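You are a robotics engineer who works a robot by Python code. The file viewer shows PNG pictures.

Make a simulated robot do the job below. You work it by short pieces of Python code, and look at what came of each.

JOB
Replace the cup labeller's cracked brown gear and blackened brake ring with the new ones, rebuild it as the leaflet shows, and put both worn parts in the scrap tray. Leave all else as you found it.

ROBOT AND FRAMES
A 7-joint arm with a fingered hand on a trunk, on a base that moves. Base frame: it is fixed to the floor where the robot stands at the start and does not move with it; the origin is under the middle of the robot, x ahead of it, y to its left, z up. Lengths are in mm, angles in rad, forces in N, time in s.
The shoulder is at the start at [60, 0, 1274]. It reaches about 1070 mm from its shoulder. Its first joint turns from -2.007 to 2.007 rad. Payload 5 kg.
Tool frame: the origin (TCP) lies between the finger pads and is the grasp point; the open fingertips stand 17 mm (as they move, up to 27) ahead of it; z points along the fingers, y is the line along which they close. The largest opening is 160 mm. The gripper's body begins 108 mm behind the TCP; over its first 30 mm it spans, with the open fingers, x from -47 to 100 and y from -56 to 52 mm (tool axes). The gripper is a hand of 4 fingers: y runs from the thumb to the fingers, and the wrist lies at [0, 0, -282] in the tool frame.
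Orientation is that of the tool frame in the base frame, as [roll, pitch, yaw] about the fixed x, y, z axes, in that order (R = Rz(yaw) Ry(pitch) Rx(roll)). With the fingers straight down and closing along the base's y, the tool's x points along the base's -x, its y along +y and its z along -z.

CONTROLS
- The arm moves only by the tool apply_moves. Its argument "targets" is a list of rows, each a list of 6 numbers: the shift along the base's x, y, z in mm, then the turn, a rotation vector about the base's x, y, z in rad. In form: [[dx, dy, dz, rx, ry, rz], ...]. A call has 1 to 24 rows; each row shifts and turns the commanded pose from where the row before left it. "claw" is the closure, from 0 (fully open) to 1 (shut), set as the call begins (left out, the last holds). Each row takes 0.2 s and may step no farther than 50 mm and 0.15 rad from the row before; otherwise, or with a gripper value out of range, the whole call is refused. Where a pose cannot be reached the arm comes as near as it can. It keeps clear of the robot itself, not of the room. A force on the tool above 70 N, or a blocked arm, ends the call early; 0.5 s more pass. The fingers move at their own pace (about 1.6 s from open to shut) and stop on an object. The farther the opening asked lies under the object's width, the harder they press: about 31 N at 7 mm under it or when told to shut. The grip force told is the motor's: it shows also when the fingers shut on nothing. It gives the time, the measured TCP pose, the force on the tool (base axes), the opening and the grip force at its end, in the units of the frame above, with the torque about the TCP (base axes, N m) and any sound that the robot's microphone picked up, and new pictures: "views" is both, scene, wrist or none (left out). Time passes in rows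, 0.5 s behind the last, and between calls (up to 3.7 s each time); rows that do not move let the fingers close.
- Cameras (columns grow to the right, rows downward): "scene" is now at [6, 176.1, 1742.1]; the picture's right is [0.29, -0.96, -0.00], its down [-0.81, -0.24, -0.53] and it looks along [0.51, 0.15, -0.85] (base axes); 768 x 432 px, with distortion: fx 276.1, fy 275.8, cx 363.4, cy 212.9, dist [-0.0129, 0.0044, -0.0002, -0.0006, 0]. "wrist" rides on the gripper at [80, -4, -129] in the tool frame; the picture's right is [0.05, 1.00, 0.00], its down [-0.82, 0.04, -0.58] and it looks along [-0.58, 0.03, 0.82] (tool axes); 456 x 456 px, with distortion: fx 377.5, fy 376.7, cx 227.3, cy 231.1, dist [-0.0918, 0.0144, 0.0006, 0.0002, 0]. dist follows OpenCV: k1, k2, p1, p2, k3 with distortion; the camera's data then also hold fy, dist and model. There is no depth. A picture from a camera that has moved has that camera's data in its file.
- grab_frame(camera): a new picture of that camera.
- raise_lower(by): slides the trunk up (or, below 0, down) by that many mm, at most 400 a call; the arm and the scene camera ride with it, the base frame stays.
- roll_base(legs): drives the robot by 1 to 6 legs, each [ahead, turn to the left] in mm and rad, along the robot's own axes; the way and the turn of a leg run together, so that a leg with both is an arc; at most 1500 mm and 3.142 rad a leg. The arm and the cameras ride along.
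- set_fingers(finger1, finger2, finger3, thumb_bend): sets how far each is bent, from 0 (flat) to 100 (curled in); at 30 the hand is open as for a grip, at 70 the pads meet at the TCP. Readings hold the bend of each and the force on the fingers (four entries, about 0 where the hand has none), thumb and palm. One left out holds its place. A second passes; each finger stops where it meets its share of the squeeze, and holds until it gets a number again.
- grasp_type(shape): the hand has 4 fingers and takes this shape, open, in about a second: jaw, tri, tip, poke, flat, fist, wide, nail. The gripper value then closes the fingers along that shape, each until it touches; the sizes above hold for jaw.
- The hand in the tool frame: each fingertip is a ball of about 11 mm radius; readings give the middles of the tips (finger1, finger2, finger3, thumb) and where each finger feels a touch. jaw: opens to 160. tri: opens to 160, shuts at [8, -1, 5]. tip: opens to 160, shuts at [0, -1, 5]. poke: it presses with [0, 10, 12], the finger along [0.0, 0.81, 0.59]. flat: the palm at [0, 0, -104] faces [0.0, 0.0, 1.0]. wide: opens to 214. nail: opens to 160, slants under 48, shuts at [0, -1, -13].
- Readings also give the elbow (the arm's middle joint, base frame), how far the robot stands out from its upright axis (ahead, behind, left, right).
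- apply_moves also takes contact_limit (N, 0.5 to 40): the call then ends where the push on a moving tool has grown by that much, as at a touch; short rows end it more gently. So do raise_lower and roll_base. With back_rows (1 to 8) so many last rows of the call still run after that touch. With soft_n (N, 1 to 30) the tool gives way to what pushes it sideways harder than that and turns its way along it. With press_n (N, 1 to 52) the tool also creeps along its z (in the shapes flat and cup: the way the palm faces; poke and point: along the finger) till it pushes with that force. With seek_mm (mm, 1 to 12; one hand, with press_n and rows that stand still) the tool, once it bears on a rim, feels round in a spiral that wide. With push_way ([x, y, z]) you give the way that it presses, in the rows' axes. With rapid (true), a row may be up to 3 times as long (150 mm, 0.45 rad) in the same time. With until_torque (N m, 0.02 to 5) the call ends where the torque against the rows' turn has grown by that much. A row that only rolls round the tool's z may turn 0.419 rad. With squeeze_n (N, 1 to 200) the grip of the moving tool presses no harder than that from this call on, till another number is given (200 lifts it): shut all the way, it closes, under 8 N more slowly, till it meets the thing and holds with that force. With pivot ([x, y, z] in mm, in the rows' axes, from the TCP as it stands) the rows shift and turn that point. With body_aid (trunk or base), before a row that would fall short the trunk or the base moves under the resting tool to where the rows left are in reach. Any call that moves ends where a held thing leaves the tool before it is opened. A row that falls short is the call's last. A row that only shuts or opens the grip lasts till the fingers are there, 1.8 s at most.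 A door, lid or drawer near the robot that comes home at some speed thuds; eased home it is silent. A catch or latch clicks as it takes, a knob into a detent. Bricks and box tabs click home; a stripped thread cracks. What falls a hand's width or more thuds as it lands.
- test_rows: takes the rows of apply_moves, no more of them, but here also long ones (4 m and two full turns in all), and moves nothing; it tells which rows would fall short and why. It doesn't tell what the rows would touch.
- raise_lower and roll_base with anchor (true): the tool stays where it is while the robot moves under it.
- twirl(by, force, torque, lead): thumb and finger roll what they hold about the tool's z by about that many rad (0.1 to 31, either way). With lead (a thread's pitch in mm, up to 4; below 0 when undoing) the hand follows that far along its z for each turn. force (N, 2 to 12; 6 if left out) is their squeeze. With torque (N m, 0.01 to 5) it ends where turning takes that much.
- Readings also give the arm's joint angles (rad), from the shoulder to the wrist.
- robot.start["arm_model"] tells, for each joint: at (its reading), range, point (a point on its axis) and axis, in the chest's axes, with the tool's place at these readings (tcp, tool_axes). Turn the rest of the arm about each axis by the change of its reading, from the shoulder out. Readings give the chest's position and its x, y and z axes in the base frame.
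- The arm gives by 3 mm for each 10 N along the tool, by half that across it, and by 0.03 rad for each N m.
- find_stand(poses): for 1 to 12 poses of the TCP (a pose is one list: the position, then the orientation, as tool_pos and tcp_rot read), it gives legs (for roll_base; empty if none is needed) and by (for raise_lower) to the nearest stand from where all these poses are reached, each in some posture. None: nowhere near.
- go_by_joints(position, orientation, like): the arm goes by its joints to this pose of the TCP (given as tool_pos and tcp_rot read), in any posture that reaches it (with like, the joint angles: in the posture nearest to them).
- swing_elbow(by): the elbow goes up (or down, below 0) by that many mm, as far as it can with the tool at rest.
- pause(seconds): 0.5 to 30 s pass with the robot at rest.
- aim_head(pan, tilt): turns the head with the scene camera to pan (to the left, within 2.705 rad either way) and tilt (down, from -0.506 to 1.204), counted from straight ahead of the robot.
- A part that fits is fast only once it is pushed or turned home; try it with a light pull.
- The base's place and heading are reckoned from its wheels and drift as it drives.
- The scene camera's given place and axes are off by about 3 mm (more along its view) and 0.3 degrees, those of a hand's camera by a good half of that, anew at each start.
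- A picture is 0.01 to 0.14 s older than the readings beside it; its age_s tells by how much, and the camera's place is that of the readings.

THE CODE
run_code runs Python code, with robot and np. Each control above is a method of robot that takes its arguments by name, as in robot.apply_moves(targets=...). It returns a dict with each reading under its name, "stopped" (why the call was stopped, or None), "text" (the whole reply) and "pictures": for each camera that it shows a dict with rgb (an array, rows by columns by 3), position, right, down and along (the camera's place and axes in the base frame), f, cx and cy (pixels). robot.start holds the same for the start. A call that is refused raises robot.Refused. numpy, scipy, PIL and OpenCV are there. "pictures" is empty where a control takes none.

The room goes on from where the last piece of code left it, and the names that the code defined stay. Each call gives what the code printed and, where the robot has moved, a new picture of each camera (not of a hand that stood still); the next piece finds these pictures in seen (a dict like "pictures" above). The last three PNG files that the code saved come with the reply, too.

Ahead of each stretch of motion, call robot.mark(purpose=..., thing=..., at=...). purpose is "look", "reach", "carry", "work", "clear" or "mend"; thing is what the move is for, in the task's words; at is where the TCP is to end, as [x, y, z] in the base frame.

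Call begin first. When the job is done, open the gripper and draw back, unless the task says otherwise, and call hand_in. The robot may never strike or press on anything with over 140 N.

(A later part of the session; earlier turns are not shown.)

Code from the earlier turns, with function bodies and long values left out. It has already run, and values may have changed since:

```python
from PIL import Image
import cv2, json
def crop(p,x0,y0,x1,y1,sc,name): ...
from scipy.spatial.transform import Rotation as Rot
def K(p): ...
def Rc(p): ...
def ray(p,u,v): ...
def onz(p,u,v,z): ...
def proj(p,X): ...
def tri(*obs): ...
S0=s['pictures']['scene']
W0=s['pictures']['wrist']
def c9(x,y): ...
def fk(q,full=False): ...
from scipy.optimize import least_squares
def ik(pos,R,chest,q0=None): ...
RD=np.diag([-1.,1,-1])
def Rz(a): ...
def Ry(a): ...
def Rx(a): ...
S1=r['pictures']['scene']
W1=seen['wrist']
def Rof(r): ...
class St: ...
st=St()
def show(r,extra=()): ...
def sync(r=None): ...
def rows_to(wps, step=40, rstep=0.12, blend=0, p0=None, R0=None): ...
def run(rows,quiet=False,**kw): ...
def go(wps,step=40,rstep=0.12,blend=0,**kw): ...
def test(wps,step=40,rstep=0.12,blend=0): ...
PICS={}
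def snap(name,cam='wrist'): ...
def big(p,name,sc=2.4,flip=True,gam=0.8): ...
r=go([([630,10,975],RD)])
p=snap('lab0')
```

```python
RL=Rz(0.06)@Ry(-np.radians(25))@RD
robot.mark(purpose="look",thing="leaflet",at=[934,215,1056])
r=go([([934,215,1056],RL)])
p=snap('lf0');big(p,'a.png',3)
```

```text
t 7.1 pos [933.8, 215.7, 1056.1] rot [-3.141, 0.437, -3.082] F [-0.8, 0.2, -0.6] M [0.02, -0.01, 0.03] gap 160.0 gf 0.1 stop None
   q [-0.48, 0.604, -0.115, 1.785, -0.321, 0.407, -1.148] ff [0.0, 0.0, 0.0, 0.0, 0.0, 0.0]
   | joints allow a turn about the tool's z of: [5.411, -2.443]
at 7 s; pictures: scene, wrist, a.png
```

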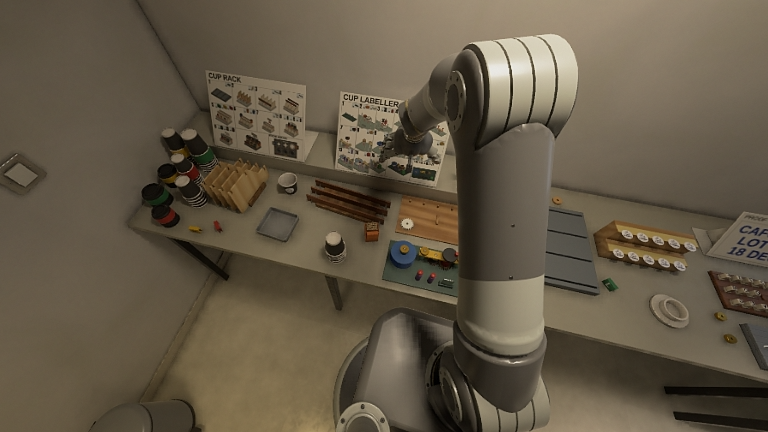

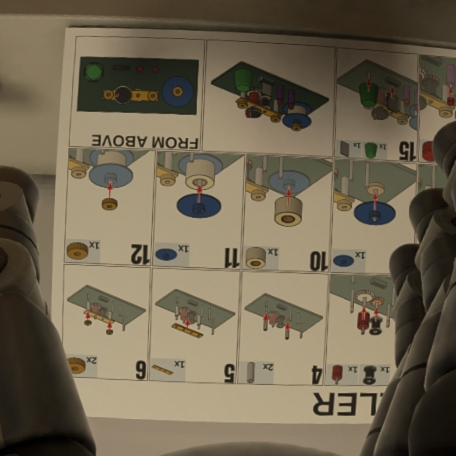

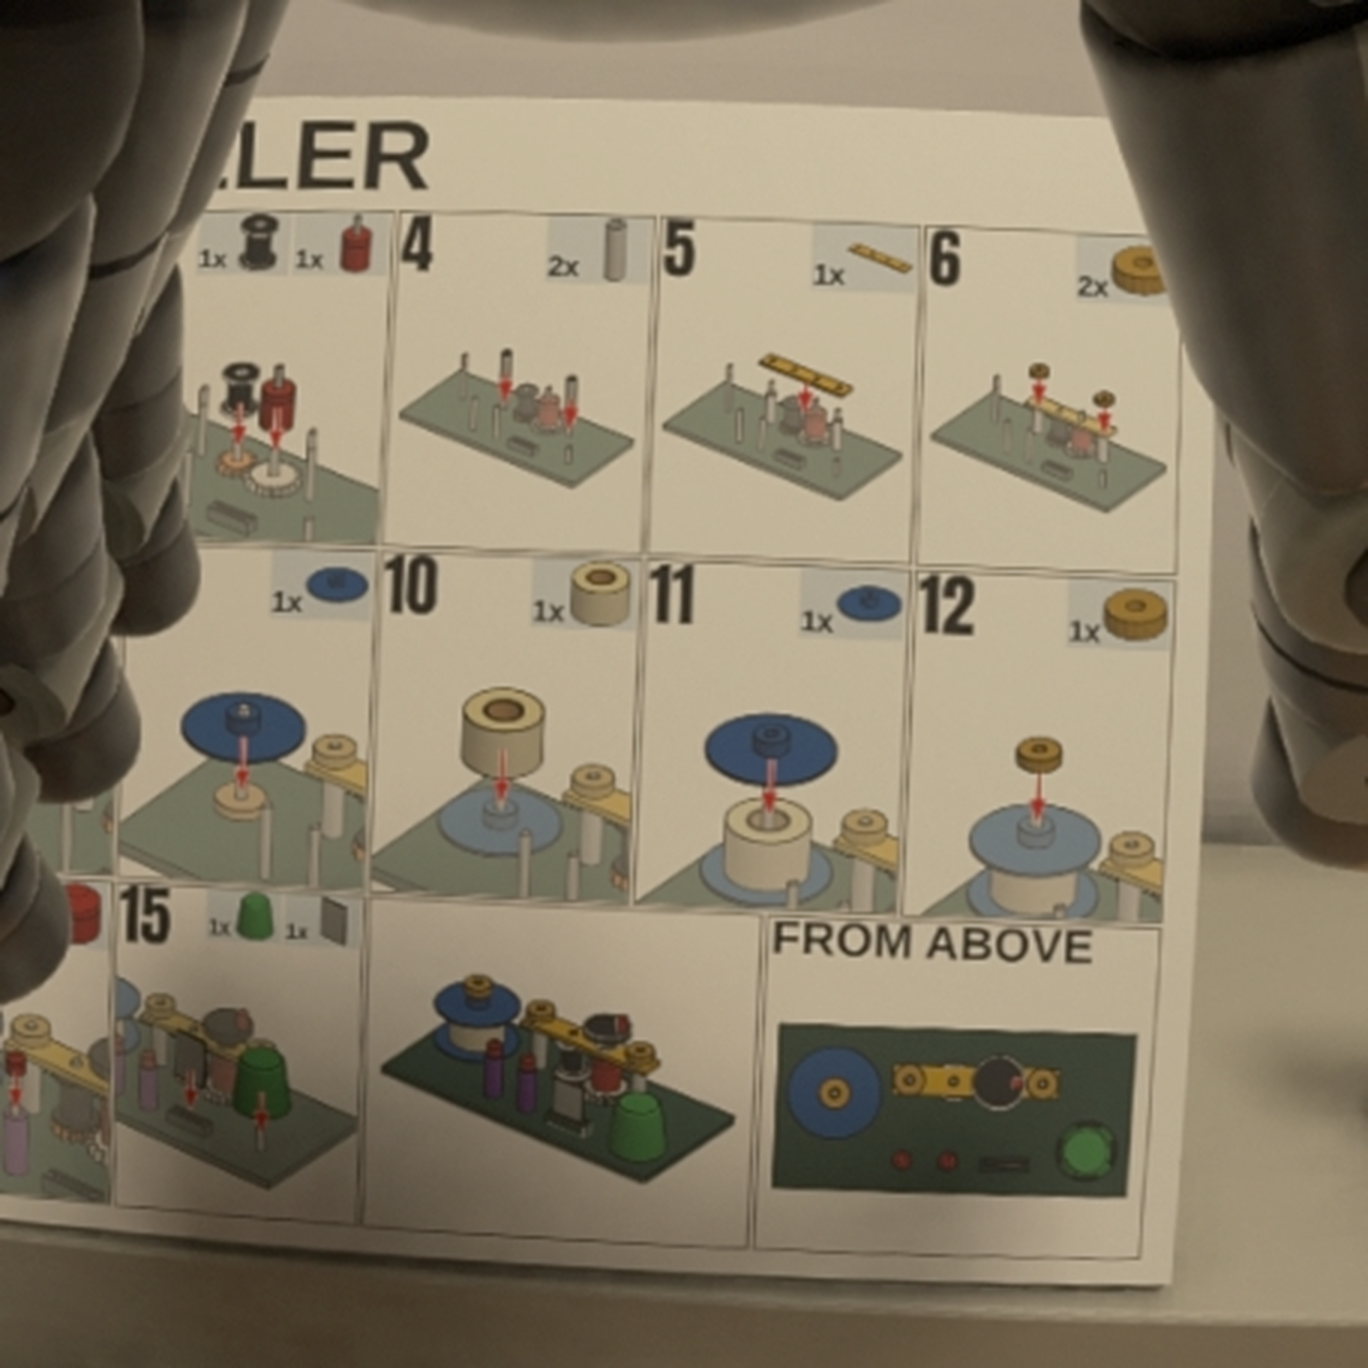

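```python
robot.mark(purpose="look",thing="leaflet",at=[965,425,1040])
r=go([([965,425,1040],RL)])
p=snap('lf1');big(p,'a.png',3)
```

```text
t 8.9 pos [965.9, 425.3, 1039.9] rot [-3.14, 0.437, -3.082] F [0.2, 0.6, -1.0] M [-0.04, 0.02, 0.0] gap 160.0 gf 0.0 stop None
   q [-0.763, 0.929, -0.18, 1.227, -0.37, 0.745, -1.021] ff [0.1, 0.0, 0.1, 0.1, 0.0, 0.0]
   | joints allow a turn about the tool's z of: [4.887, -2.269]
at 9 s; pictures: scene, wrist, a.png
```

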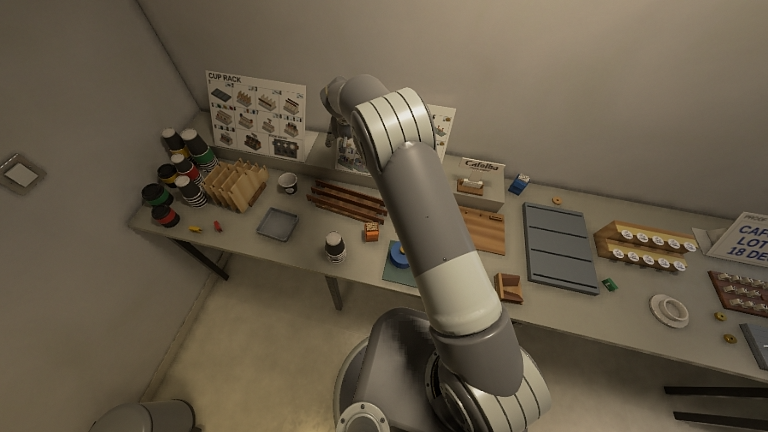

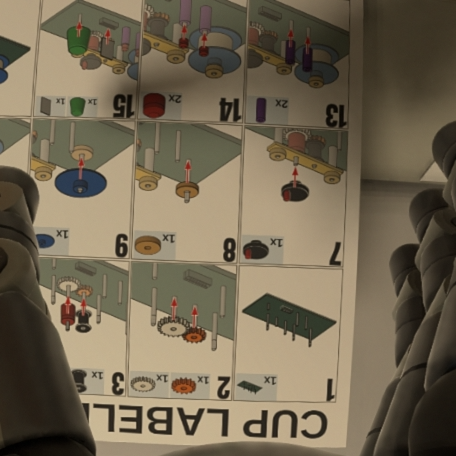

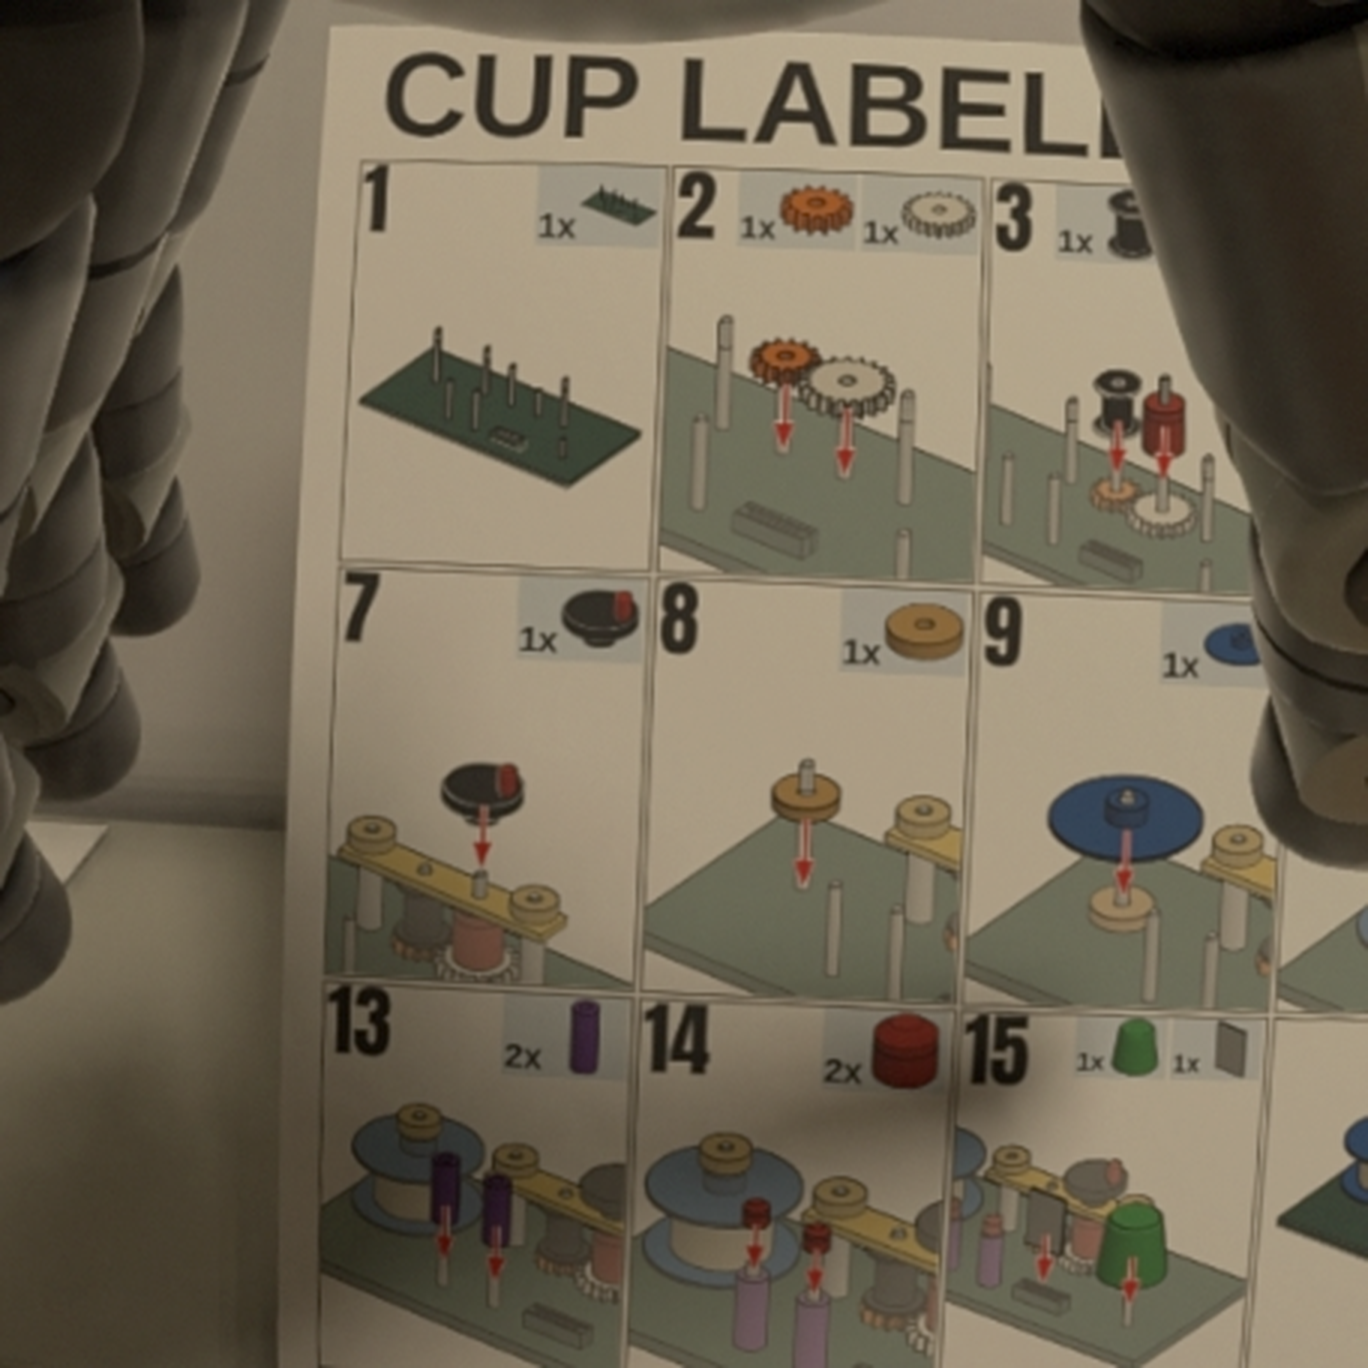

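```python
def zoom(p,x0,y0,x1,y1,sc,name,gam=0.7,flip=True,marks=(),grid=0):
    # x,y in original picture coordinates
    a=(255*(p['rgb']/255.)**gam).astype(np.uint8)
    im=Image.fromarray(a).crop((x0,y0,x1,y1)).resize((int((x1-x0)*sc),int((y1-y0)*sc)),Image.BICUBIC)
    from PIL import ImageDraw
    d=ImageDraw.Draw(im)
    for m in marks:
        m=np.atleast_2d(m);q=[((u+.5-x0)*sc,(v+.5-y0)*sc) for u,v in m]
        if len(q)==1: d.ellipse([q[0][0]-3,q[0][1]-3,q[0][0]+3,q[0][1]+3],outline=(0,255,255))
        else:
            for a_,b_ in q: d.ellipse([a_-1,b_-1,a_+1,b_+1],fill=(0,255,255))
    if grid:
        for u in range((x0//grid+1)*grid,x1,grid):
            X=(u+.5-x0)*sc;d.line([X,0,X,8],fill=(255,255,0));d.text((X+2,8),str(u),fill=(255,255,0))
        for v in range((y0//grid+1)*grid,y1,grid):
            Y=(v+.5-y0)*sc;d.line([0,Y,8,Y],fill=(255,255,0));d.text((10,Y-5),str(v),fill=(255,255,0))
    (im.rotate(180) if flip else im).save(name)
zoom(PICS['lf1'],30,120,350,400,4.5,'a.png')
zoom(PICS['lf0'],60,130,400,400,4.2,'b.png')
zoom(PICS['lab0'],120,100,456,260,4.5,'c.png',gam=0.55)
```

```text
at 9 s; pictures: a.png, b.png, c.png
```

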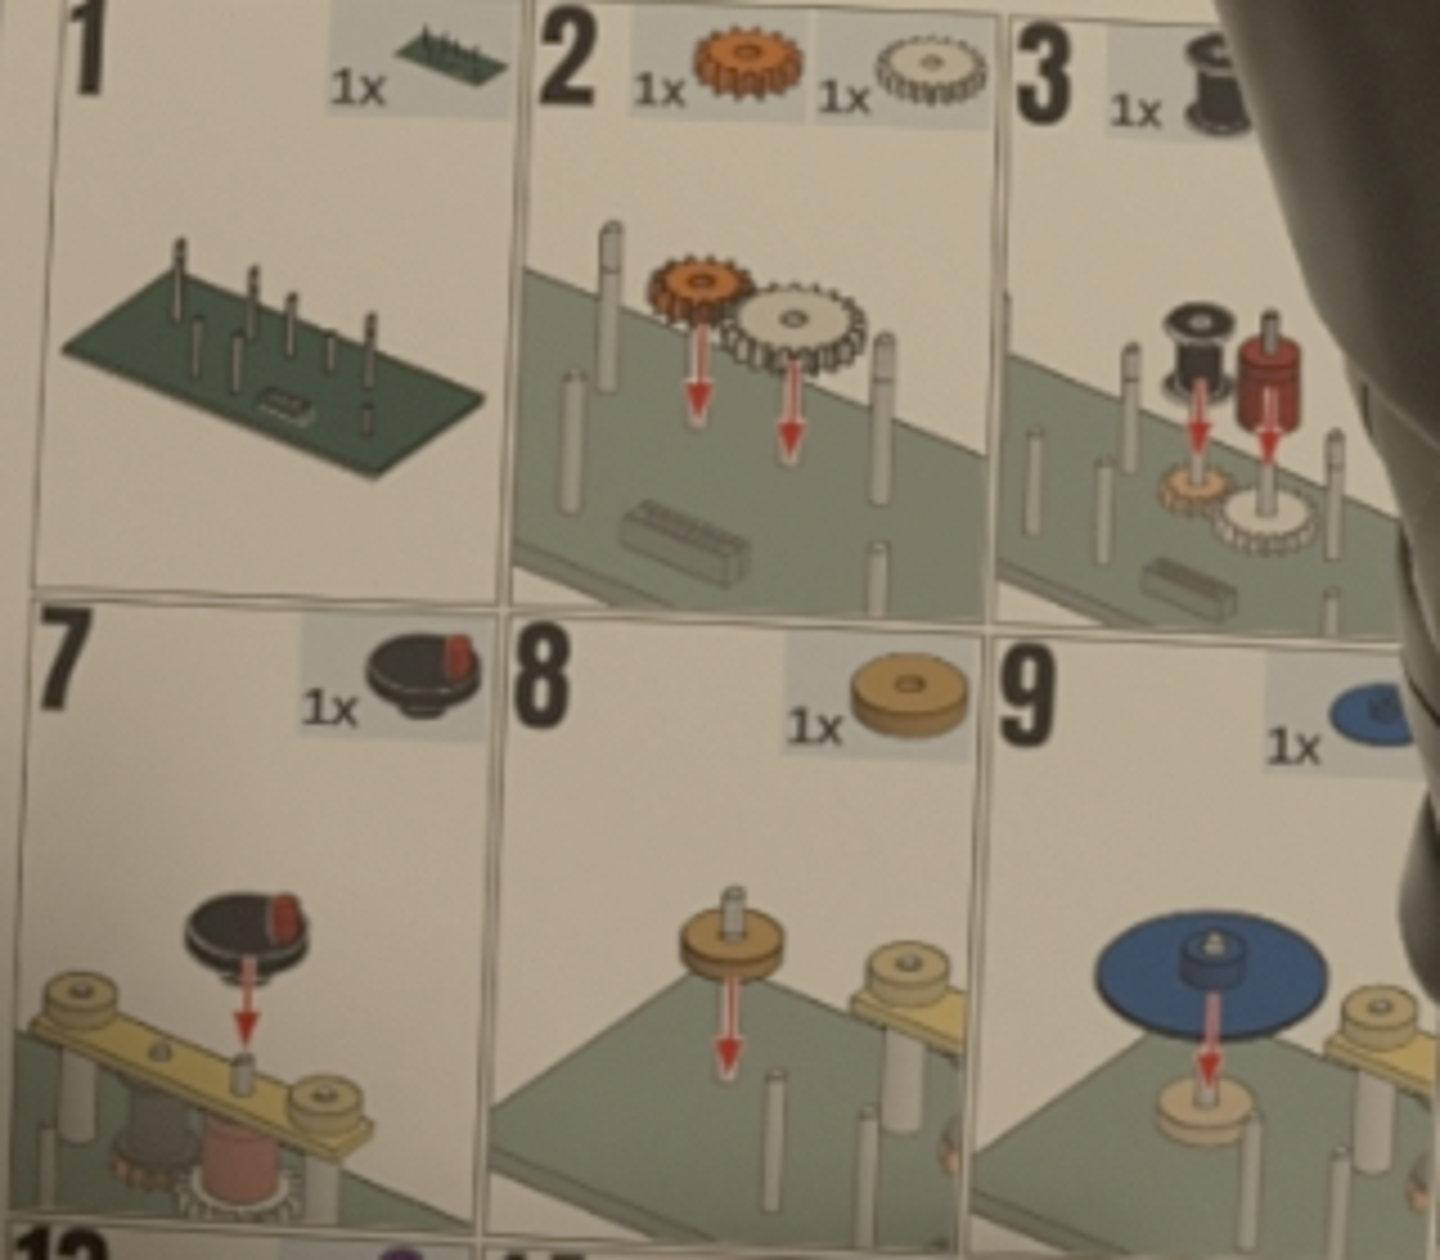

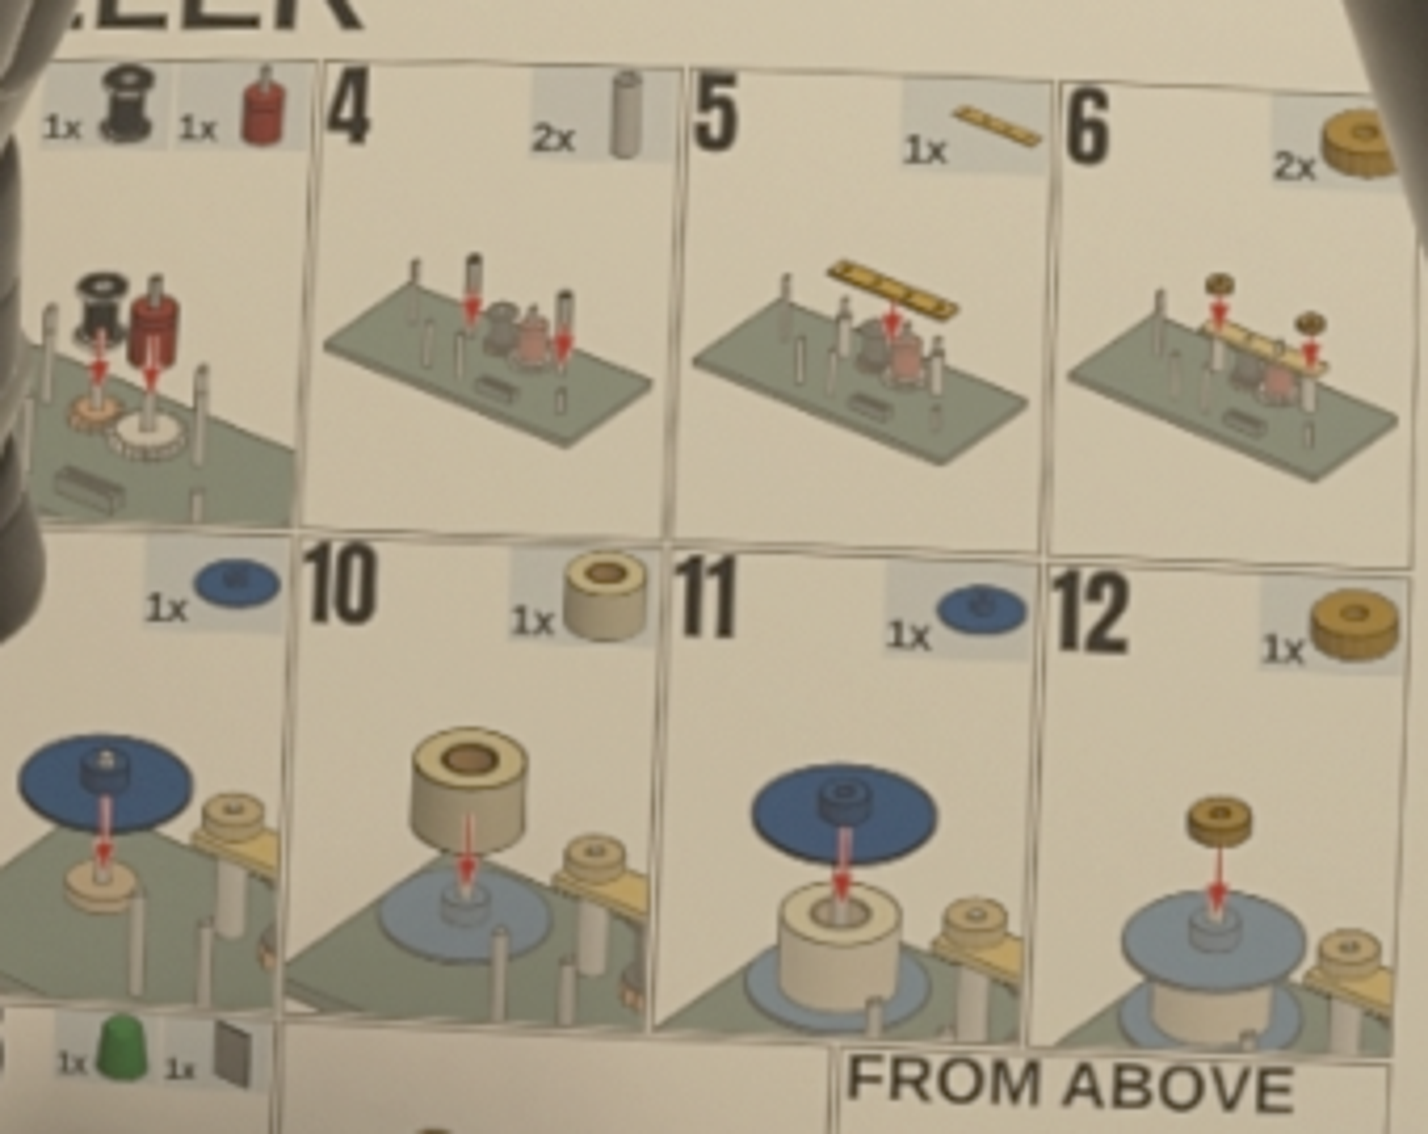

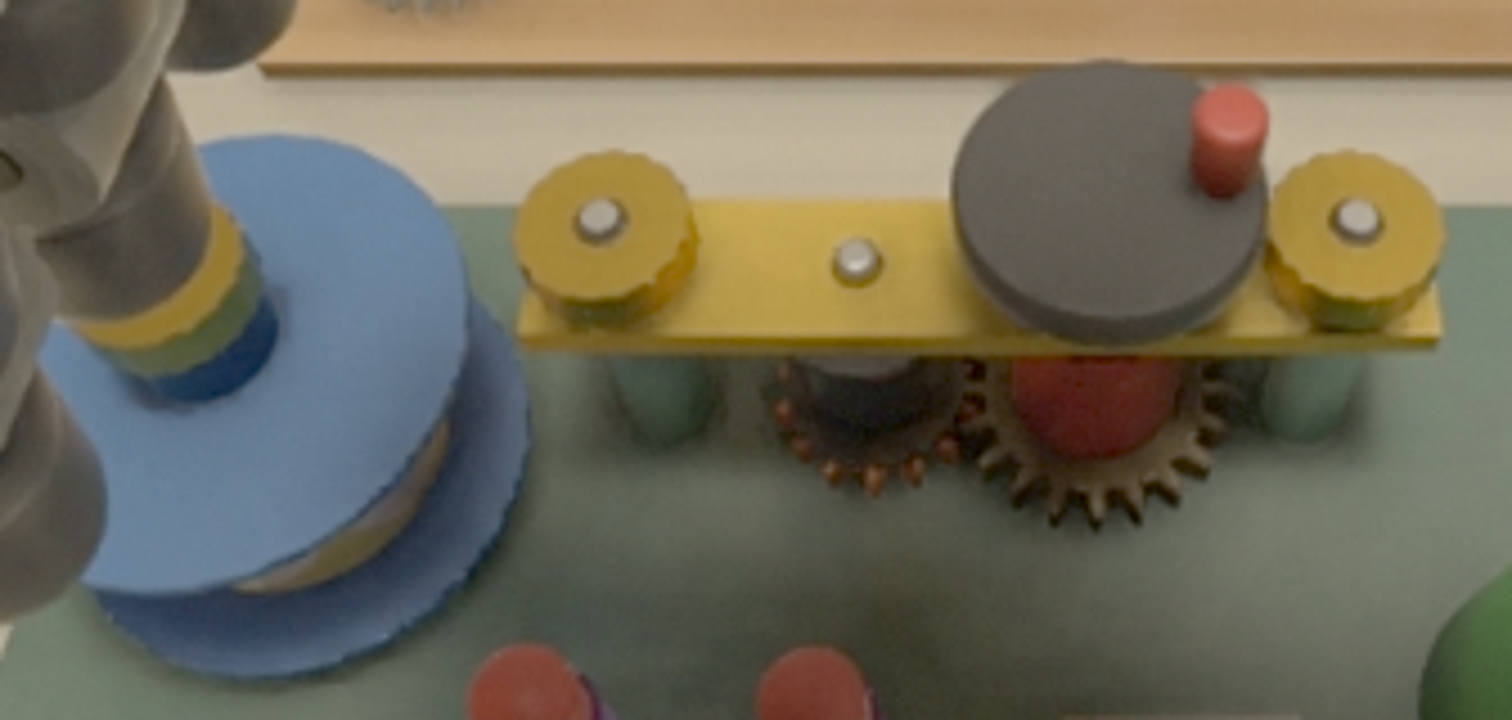

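```python
L0=PICS['lab0']
def f24(x,y,sc=1094/456): return (456-x/sc-.5,456-y/sc-.5)
def zc(x,y,x0=120,y0=100,x1=456,y1=260,sc=4.5): return (x1-x/sc-.5,y1-y/sc-.5)
def s0(x,y): return (392+x/9-.5,145+y/9-.5)
def s1(x,y): return (380+x/6-.5,150+y/6-.5)
def w1(x,y): return (x,y)
print('studL',tri((L0,*zc(599,216)),(S0,*s0(390,460)),(S1,*s1(266,603))))
print('studR',tri((L0,*zc(1358,216)),(S0,*s0(686,514)),(S1,*s1(490,652))))
print('studM',tri((L0,*zc(856,256)),(S0,*s0(482,490)),(S1,*s1(335,627))))
print('crank',tri((L0,*zc(1108,188)),(S0,*s0(592,482)),(S1,*s1(418,628))))
print('knob',tri((L0,*zc(1231,116)),(S0,*s0(650,462)),(S1,*s1(461,622))))
print('cap1',tri((L0,*f24(280,845)),(S0,*s0(361,612)),(S1,*s1(241,733))))
print('cap2',tri((L0,*f24(434,845)),(S0,*s0(463,634)),(S1,*s1(319,751))))
print('cone',tri((L0,*f24(893,806)),(S0,*s0(778,682)),(S1,*s1(556,787))))
print('peel',tri((L0,*f24(630,858)),(S0,*s0(587,676)),(S1,*s1(412,779))))
print('plateFR',tri((L0,*f24(985,990)),(W1,428,6),(W0,358,240)))
print('plateBR',tri((L0,*f24(890,580)),(W1,391,177),(W0,338.5,332)))
print('boardFL',tri((L0,*f24(140,506)),(S0,*s0(146,356)),(S1,*s1(92,491))))
print('boardBL',tri((L0,*f24(222,248)),(S0,*s0(200,90)),(S1,*s1(137,272))))
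print('boardFR',tri((W1,296,209.5),(W0,270.5,349)))
print('boardBR',tri((W1,282,322),(W0,263,413)))
print('gear',tri((L0,*f24(233,422)),(S0,*s0(240,292)),(S1,*s1(163,442))))
print('peg6',tri((L0,*f24(807,263)),(W1,356,312),(W0,319,409)))
print('ring',tri((W0,368/2.5-.5,200+616/2.5-.5),(W1,134.5,377)))
print('shelf',tri((W1,301,367),(S1,*s1(745,320)),(S0,*s0(1025,118))))
```

```text
studL (array([698.5,  87.9, 854. ]), [4.7, 3.4, 1.5])
studR (array([706.5, -41.7, 852.5]), [4.5, 2.2, 2.3])
studM (array([701.5,  44.9, 841.6]), [3.6, 1.8, 1.9])
crank (array([705.6,   1.6, 860. ]), [4.0, 1.9, 2.1])
knob (array([700.8, -15.6, 888.9]), [4.2, 2.4, 1.8])
cap1 (array([620.2,  86.6, 843.4]), [1.9, 1.1, 1.2])
cap2 (array([623.8,  42.5, 839.9]), [2.2, 0.9, 1.4])
cone (array([644.6, -92.8, 830.8]), [3.0, 0.8, 2.2])
peel (array([629.4, -14.6, 821.8]), [0.7, 0.7, 1.0])
plateFR (array([ 599.5, -134.9,  783.6]), [1.0, 1.7, 1.7])
plateBR (array([ 756.7, -124.6,  790.2]), [1.0, 0.9, 1.4])
boardFL (array([782.7, 204.2, 780.1]), [4.0, 2.4, 1.9])
boardBL (array([957.3, 212.1, 789.1]), [5.0, 3.4, 2.3])
boardFR (array([ 807.2, -214.7,  781.8]), [0.1, 0.1])
boardBR (array([ 989.3, -205.7,  784.2]), [0.1, 0.1])
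gear (array([823.3, 167.2, 794.3]), [3.6, 2.3, 1.4])
peg6 (array([ 954.6, -112.8,  795.8]), [2.1, 0.9, 1.1])
ring (array([1132.7, -424.6,  785. ]), [0.7, 0.7])
shelf (array([1000.3, -183.3,  841.6]), [6.7, 5.3, 1.7])
at 9 s; pictures: none, as the robot has not moved
```

```python
YAW=0.055
def RY(a): return Rz(a)@RD
RW=RY(-np.pi/2+YAW)
robot.mark(purpose="reach",thing="crank",at=[790,190,985])
r=robot.grasp_type(shape='tri'); st.r=r; show(r,('fingertips','bend'))
r=go([([790,190,985],RY(-0.6))],rstep=0.14)
print(r['fingertips'])
p=snap('lab1');big(p,'a.png')
```

```text
t 9.8 pos [965.9, 424.8, 1039.9] rot [-3.141, 0.437, -3.083] F [0.2, 0.1, 0.4] M [0.01, -0.01, -0.02] gap 160.0 gf 0.0 stop None
   q [-0.761, 0.927, -0.178, 1.232, -0.368, 0.74, -1.021] ff [0.0, 0.0, 0.0, 0.0, 0.0, 0.1]
   | bend: [30.0, 30.0, 3.0, 29.0]
   | fingertips: [[29.8, 90.1, 6.5], [-0.3, 90.0, 6.9], [-29.8, 122.5, -11.7], [-0.2, -93.3, 4.6]]
t 12.0 pos [791.0, 190.3, 985.5] rot [3.14, 0.003, 2.541] F [-0.4, -0.7, 0.0] M [-0.01, -0.01, 0.03] gap 160.0 gf 0.0 stop None
   q [-0.49, 0.632, -0.143, 1.895, -0.042, 0.721, -0.902] ff [0.0, 0.0, 0.0, 0.1, 0.1, 0.0]
   | joints allow a turn about the tool's z of: [5.236, -2.793]
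[[29.8, 90.1, 6.5], [-0.3, 90.0, 6.9], [-29.7, 125.3, -14.6], [-0.2, -93.3, 4.6]]
at 12 s; pictures: scene, wrist, a.png
```

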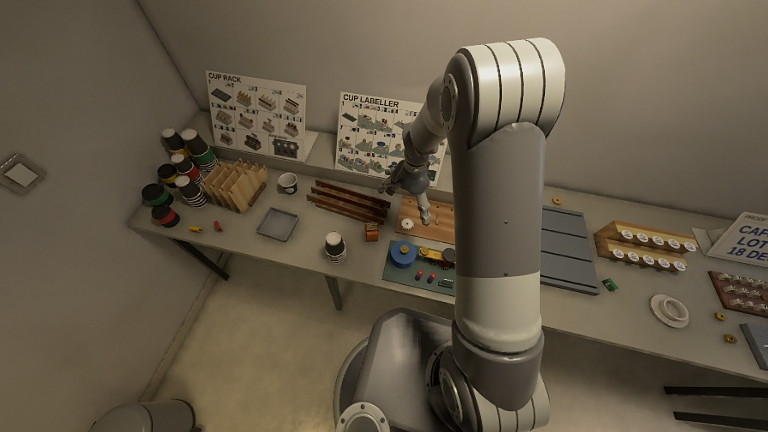

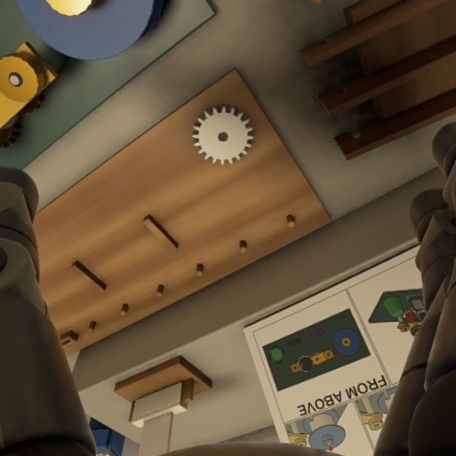

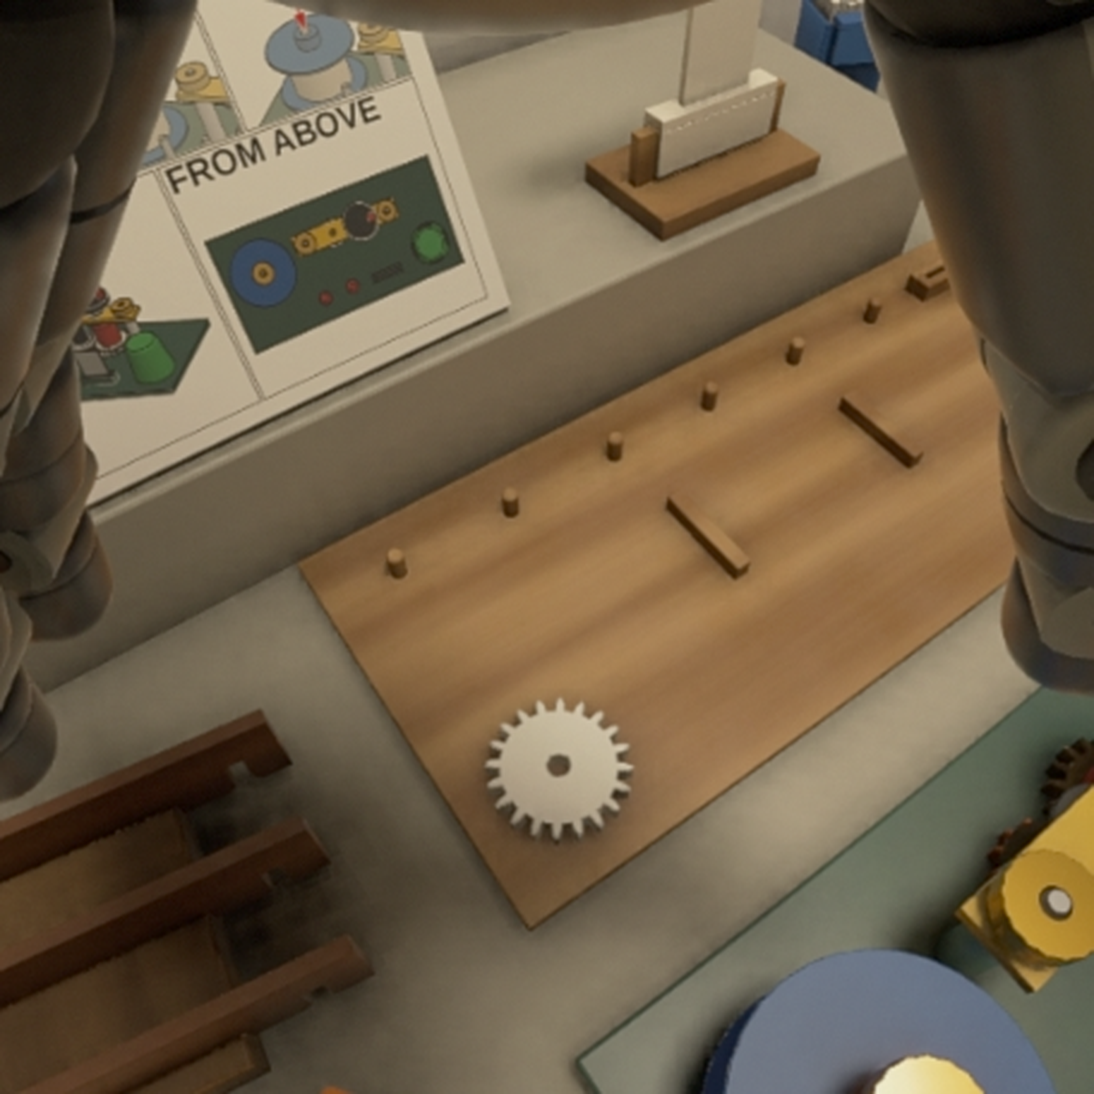

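```python
robot.mark(purpose="reach",thing="crank",at=[708,85,945])
r=robot.grasp_type(shape='tip'); st.r=r
r=go([([708,85,945],RW)],rstep=0.14,claw=0.3)
print(r['fingertips'],r['bend'])
p=snap('lab2');big(p,'a.png')
```

```text
t 14.9 pos [709.1, 85.4, 944.5] rot [3.141, -0.002, 1.621] F [0.3, -0.2, 0.2] M [-0.04, 0.02, -0.01] gap 111.1 gf 0.1 stop None
   q [-0.471, 0.576, -0.291, 2.232, 0.328, 0.445, -0.349] ff [0.1, 0.0, 0.0, 0.0, 0.0, 0.0]
   | joints allow a turn about the tool's z of: [4.363, -3.84]
[[30.1, 115.6, -7.1], [0.6, 66.2, 5.8], [-29.7, 125.3, -14.6], [-0.4, -69.2, 4.4]] [8.0, 42.0, 1.0, 42.0]
at 15 s; pictures: scene, wrist, a.png
```

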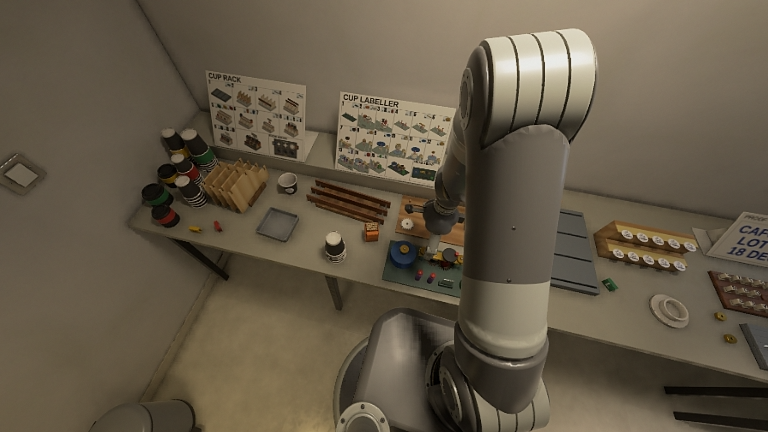

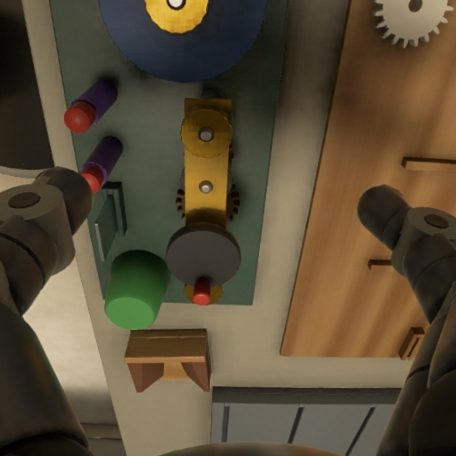

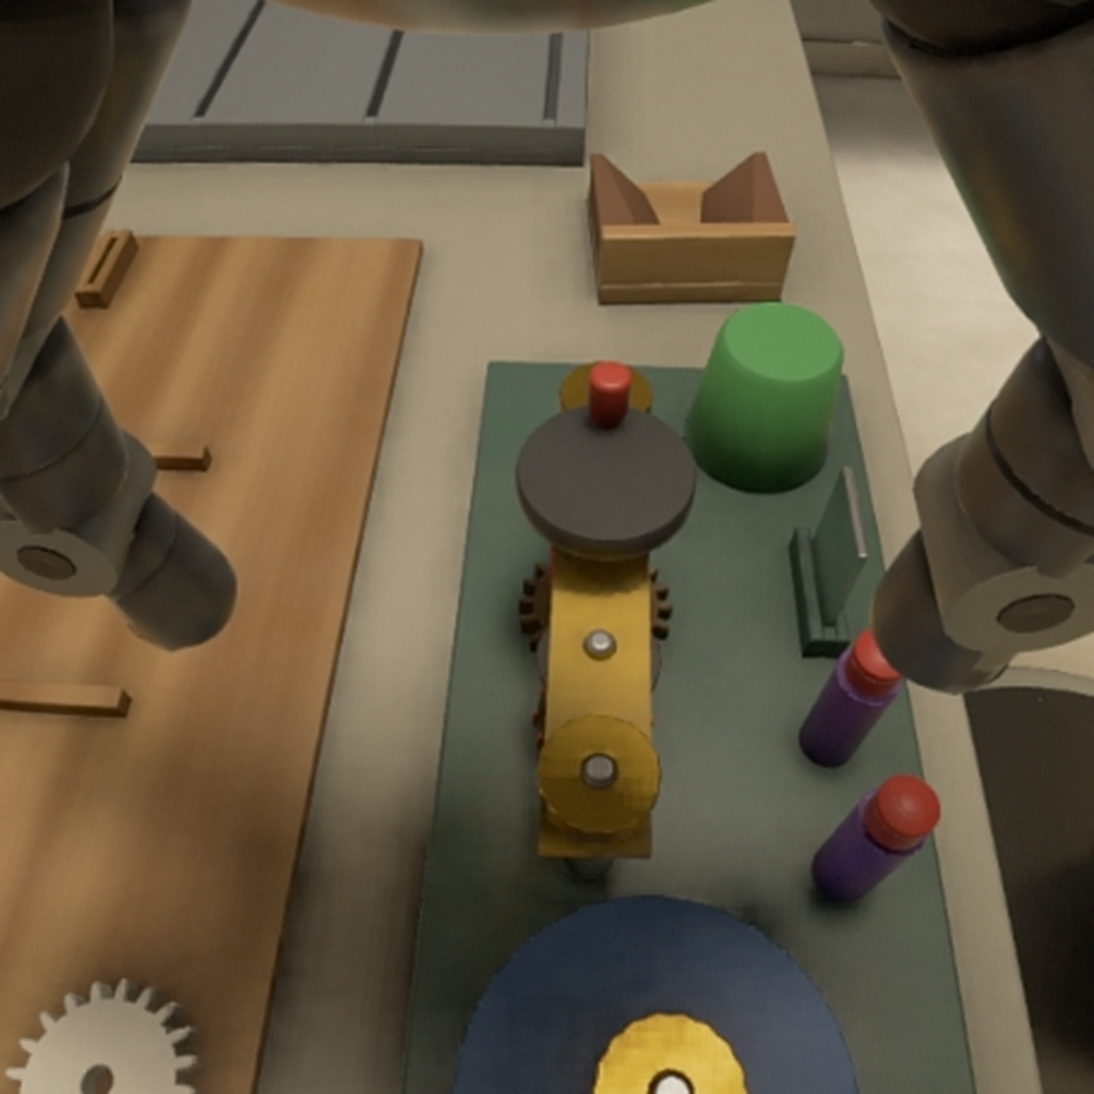

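```python
from PIL import ImageDraw
w=dict(W1);w['tp']=np.array([670.2,-299.0,1006.7]);w['tR']=Rot.from_euler('xyz',[-3.141,0.002,-3.141]).as_matrix();PICS['W1']=w
OBS={
'studL':{'lab0':zc(599,216),'lab1':f24(1057,901),'lab2':f24(599,768)},
'studM':{'lab0':zc(856,256),'lab2':f24(599,641)},
'gear':{'lab0':f24(233,422),'lab1':f24(558,765),'lab2':f24(97,1079)},
'bFL':{'lab0':f24(140,506),'lab1':f24(530,927)},
'bBL':{'lab0':f24(222,248),'lab1':f24(300,566)},
'bFR':{'W1':(296,209.5),'lab2':f24(421,240)},
'pBR':{'lab0':f24(890,580),'lab2':f24(489,363),'W1':(391,177)},
'pFR':{'lab0':f24(985,990),'lab2':f24(846,375),'W1':(428,6)},
'cap1':{'lab0':f24(280,845),'lab2':f24(908,805)},
'knob':{'lab0':zc(1231,116),'lab2':f24(609,375)},
'peg1':{'lab0':f24(267,262),'lab1':f24(395,555)},
'peg3':{'lab0':f24(483,260),'lab1':f24(615,438)},
'peg6':{'lab0':f24(807,263),'lab1':f24(875,303),'W1':(356,312)},
'brL':{'lab0':zc(519,336),'lab1':f24(1032,990),'lab2':f24(651,855)},
'brLb':{'lab1':f24(957,912),'lab2':f24(539,855)},
'rail1':{'lab0':f24(485,376),'lab1':f24(741,565),'lab2':f24(122,697)},
}
def montage(items,name,h=12,sc=8,cols=7):
    n=len(items);W=2*h*sc;im=Image.new('RGB',(cols*(W+4),((n+cols-1)//cols)*(W+4)))
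    for i,(lab,p,(u,v)) in enumerate(items):
        a=(255*(p['rgb']/255.)**0.7).astype(np.uint8)
        M=np.array([[1/sc,0,u-(W/2-.5)/sc],[0,1/sc,v-(W/2-.5)/sc]])
        t=Image.fromarray(cv2.warpAffine(a,M,(W,W),flags=cv2.INTER_CUBIC|cv2.WARP_INVERSE_MAP));d=ImageDraw.Draw(t)
        c=W/2
        for a_,b_ in((-16,-4),(4,16)):
            d.line([c+a_,c,c+b_,c],fill=(0,255,255));d.line([c,c+a_,c,c+b_],fill=(0,255,255))
        d.text((2,2),lab,fill=(255,255,0));im.paste(t,((i%cols)*(W+4),(i//cols)*(W+4)))
    im.save(name)
it=[(k+' '+n,PICS[n],uv) for k in OBS for n,uv in OBS[k].items()]
montage(it,'a.png')
for n in ('lab0','lab1','lab2','W1'):
    p=PICS[n];print(n,p['tR'].T@(p['position']-p['tp']),(p['tR'].T@Rc(p)).T.round(4).tolist())
```

```text
lab0 [  80.14   -3.23 -127.36] [[0.0513, 0.9986, -0.0006], [-0.8157, 0.0416, -0.5769], [-0.5761, 0.0301, 0.8168]]
lab1 [  79.5    -3.85 -127.65] [[0.0532, 0.9986, -0.0008], [-0.816, 0.0431, -0.5764], [-0.5755, 0.0313, 0.8173]]
lab2 [  80.55   -3.7  -128.64] [[0.0522, 0.9986, -0.0003], [-0.8156, 0.0425, -0.577], [-0.5763, 0.0303, 0.8167]]
W1 [  79.54   -3.83 -128.86] [[0.0498, 0.9988, -0.0033], [-0.8166, 0.0388, -0.5759], [-0.5751, 0.0314, 0.8175]]
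at 15 s; pictures: a.png
```

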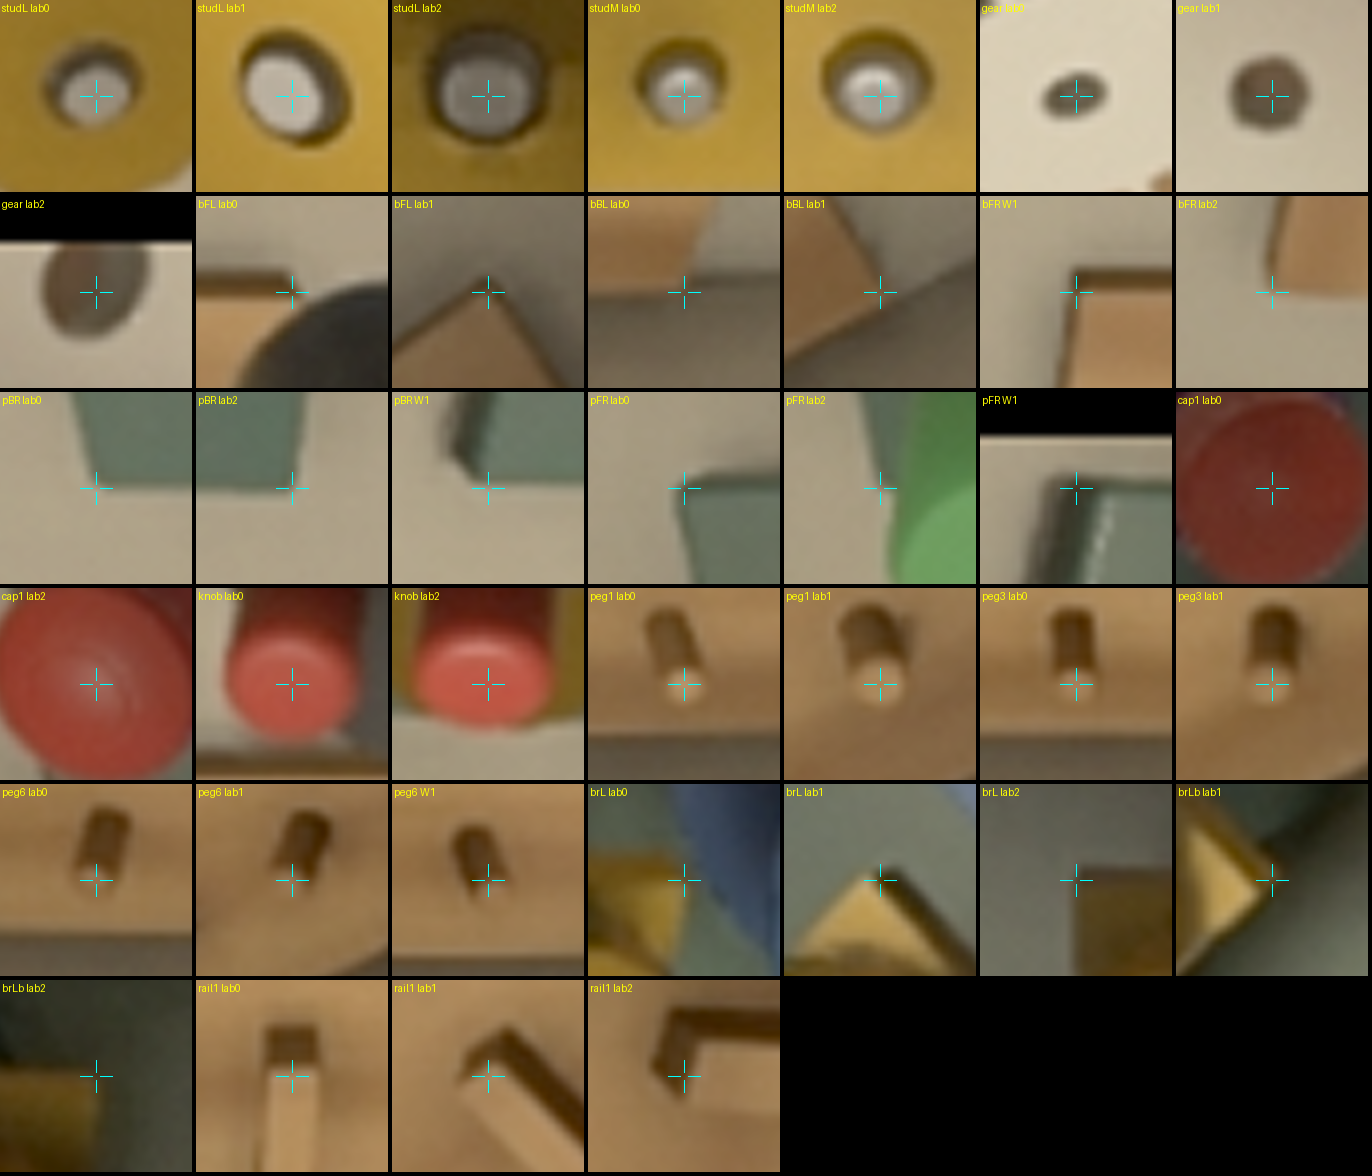

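```python
def adj(k,n,du,dv):
    u,v=OBS[k][n];OBS[k][n]=(u+du,v+dv)
for a in [('studL','lab0',0,-.1),('studL','lab1',-1.1,-.25),('studL','lab2',-.25,-.25),('studM','lab0',-.1,-.4),('studM','lab2',-.25,-.4),
('gear','lab0',-.25,-.1),('gear','lab1',-.4,-.4),('gear','lab2',-.1,-1.75),('bFL','lab0',.75,.6),('bFL','lab1',0,-.7),('bBL','lab0',.25,.1),('bBL','lab1',.5,-.6),
('bFR','W1',.4,-.25),('bFR','lab2',.5,.25),('pBR','lab0',-.1,-.25),('pBR','lab2',.25,.5),('pBR','W1',-1.25,-.75),('pFR','lab0',-1.4,-.1),('pFR','W1',3.4,.4),
('knob','lab0',-.1,.25),('knob','lab2',-.5,.1),('peg1','lab0',.1,.25),('peg3','lab1',-.25,.1),('peg6','lab0',0,.25),('peg6','lab1',.1,.25),('peg6','W1',.1,.75),
('brL','lab0',1,-.25),('brL','lab1',-1.5,-.5),('brL','lab2',-.4,.1),('brLb','lab1',-1.25,1.9),('brLb','lab2',.5,.9),('rail1','lab0',0,-1),('rail1','lab1',-1,-.25),('rail1','lab2',1.25,-.25)]: adj(*a)
del OBS['pFR']['lab2']
g=robot.grab_frame(camera='wrist');print(g.keys());print(g['text'])
pw=g['pictures']['wrist'];print(pw['position'],PICS['lab2']['position'],seen['wrist']['position'])
if 'tool_pos' in g: print(Rof(g).T@(pw['position']-g['tool_pos']),(Rof(g).T@Rc(pw)).T.round(4))
CAL=np.zeros(6)
def cam(p,c=None,e=np.zeros(6)):
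    c=CAL if c is None else c
    R=Rc(p);U,_,Vt=np.linalg.svd(R);R=U@Vt
    q=dict(p);q['position']=np.array(p['position'])+R@(c[:3]+e[:3]);R2=R@Rot.from_rotvec(c[3:]+e[3:]).as_matrix()
    q['right'],q['down'],q['along']=R2.T;return q
def ba(verbose=True):
    global CAL,PTS,PE
    ks=[k for k in OBS if len(OBS[k])>1];ns=sorted({n for k in ks for n in OBS[k]})
    X0=np.array([tri(*[(cam(PICS[n]),*uv) for n,uv in OBS[k].items()])[0] for k in ks])
    def f(x,det=False):
        c=x[:6]*[1,1,1,1e-3,1e-3,1e-3];E=x[6:6+6*len(ns)].reshape(-1,6);X=x[6+6*len(ns):].reshape(-1,3)
        res=[x[:3]/1.5,x[3:6]/2.5,(E[:,:3]/0.3).ravel(),(E[:,3:]/0.8).ravel()];D={}
        for j,n in enumerate(ns):
            idx=[i for i,k in enumerate(ks) if n in OBS[k]]
            cp=cam(PICS[n],c,E[j]*[1,1,1,1e-3,1e-3,1e-3])
            d=np.atleast_2d(proj(cp,X[idx]))-np.array([OBS[ks[i]][n] for i in idx]);res.append(d.ravel()/0.4)
            for i,dd in zip(idx,d): D.setdefault(ks[i],[]).append(round(float(np.linalg.norm(dd)),1))
        return D if det else np.concatenate(res)
    r=least_squares(f,np.r_[np.zeros(6+6*len(ns)),X0.ravel()],loss='soft_l1',f_scale=2)
    x=r.x;CAL=x[:6]*[1,1,1,1e-3,1e-3,1e-3];X=x[6+6*len(ns):].reshape(-1,3);PTS=dict(zip(ks,X))
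    PE={n:x[6+6*j:12+6*j]*[1,1,1,1e-3,1e-3,1e-3] for j,n in enumerate(ns)}
    sd=np.sqrt(np.diag(np.linalg.inv(r.jac.T@r.jac)));D=f(x,True)
    print('cal',x[:6],'sd',sd[:6])
    if verbose:
        for i,k in enumerate(ks): print(k,X[i].round(1),sd[6+6*len(ns)+3*i:][:3].round(1),D[k])
def C(n): return cam(PICS[n],None,PE.get(n,np.zeros(6)))
ba()
```

```text
dict_keys(['stopped', 'text', 'taken', 'pictures'])
taken
[ 701.3  165.4 1073.3] [ 701.3  165.4 1073.3] [ 701.3  165.4 1073.3]
cal [-0.03  0.01 -0.01  1.09 -0.78  2.46] sd [0.53 1.03 1.29 1.81 1.48 1.41]
studL [697.1  85.8 864.4] [0.4 0.5 1.6] [0.1, 0.1, 0.2]
studM [699.3  43.9 851. ] [0.5 0.5 1.7] [0.1, 0.1]
gear [825.  165.7 796.9] [0.6 0.5 1.9] [0.2, 0.2, 0.2]
bFL [783.7 202.9 785.5] [0.6 0.6 1.9] [0.5, 0.4]
bBL [963.3 212.  788.4] [1.4 0.7 2.4] [0.9, 0.7]
bFR [ 805.1 -215.5  785.4] [0.7 0.7 1.8] [0.3, 0.4]
pBR [ 756.8 -125.3  790. ] [0.5 0.6 1.7] [0.1, 0.2, 0.2]
pFR [ 599.  -133.1  790.6] [0.6 0.6 1.7] [0.4, 0.4]
cap1 [619.1  84.5 853.4] [0.5 0.5 1.7] [0.1, 0.1]
knob [702.1 -16.7 893.8] [0.5 0.5 1.6] [0.3, 0.3]
peg1 [938.1 176.  800.3] [1.1 0.6 2.1] [0.0, 0.0]
peg3 [944.3  60.4 799.5] [1.  0.7 2. ] [0.2, 0.1]
peg6 [ 953.7 -113.5  797.6] [0.8 0.7 1.8] [0.5, 0.6, 0.2]
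brL [682.3 100.8 848.4] [0.4 0.5 1.7] [0.4, 0.3, 0.1]
brLb [710.5 103.2 849.8] [0.5 0.9 2.5] [0.7, 0.5]
rail1 [859.7  52.  795.3] [0.7 0.6 1.9] [0.1, 0.2, 0.1]
at 15 s; pictures: none, as the robot has not moved
```

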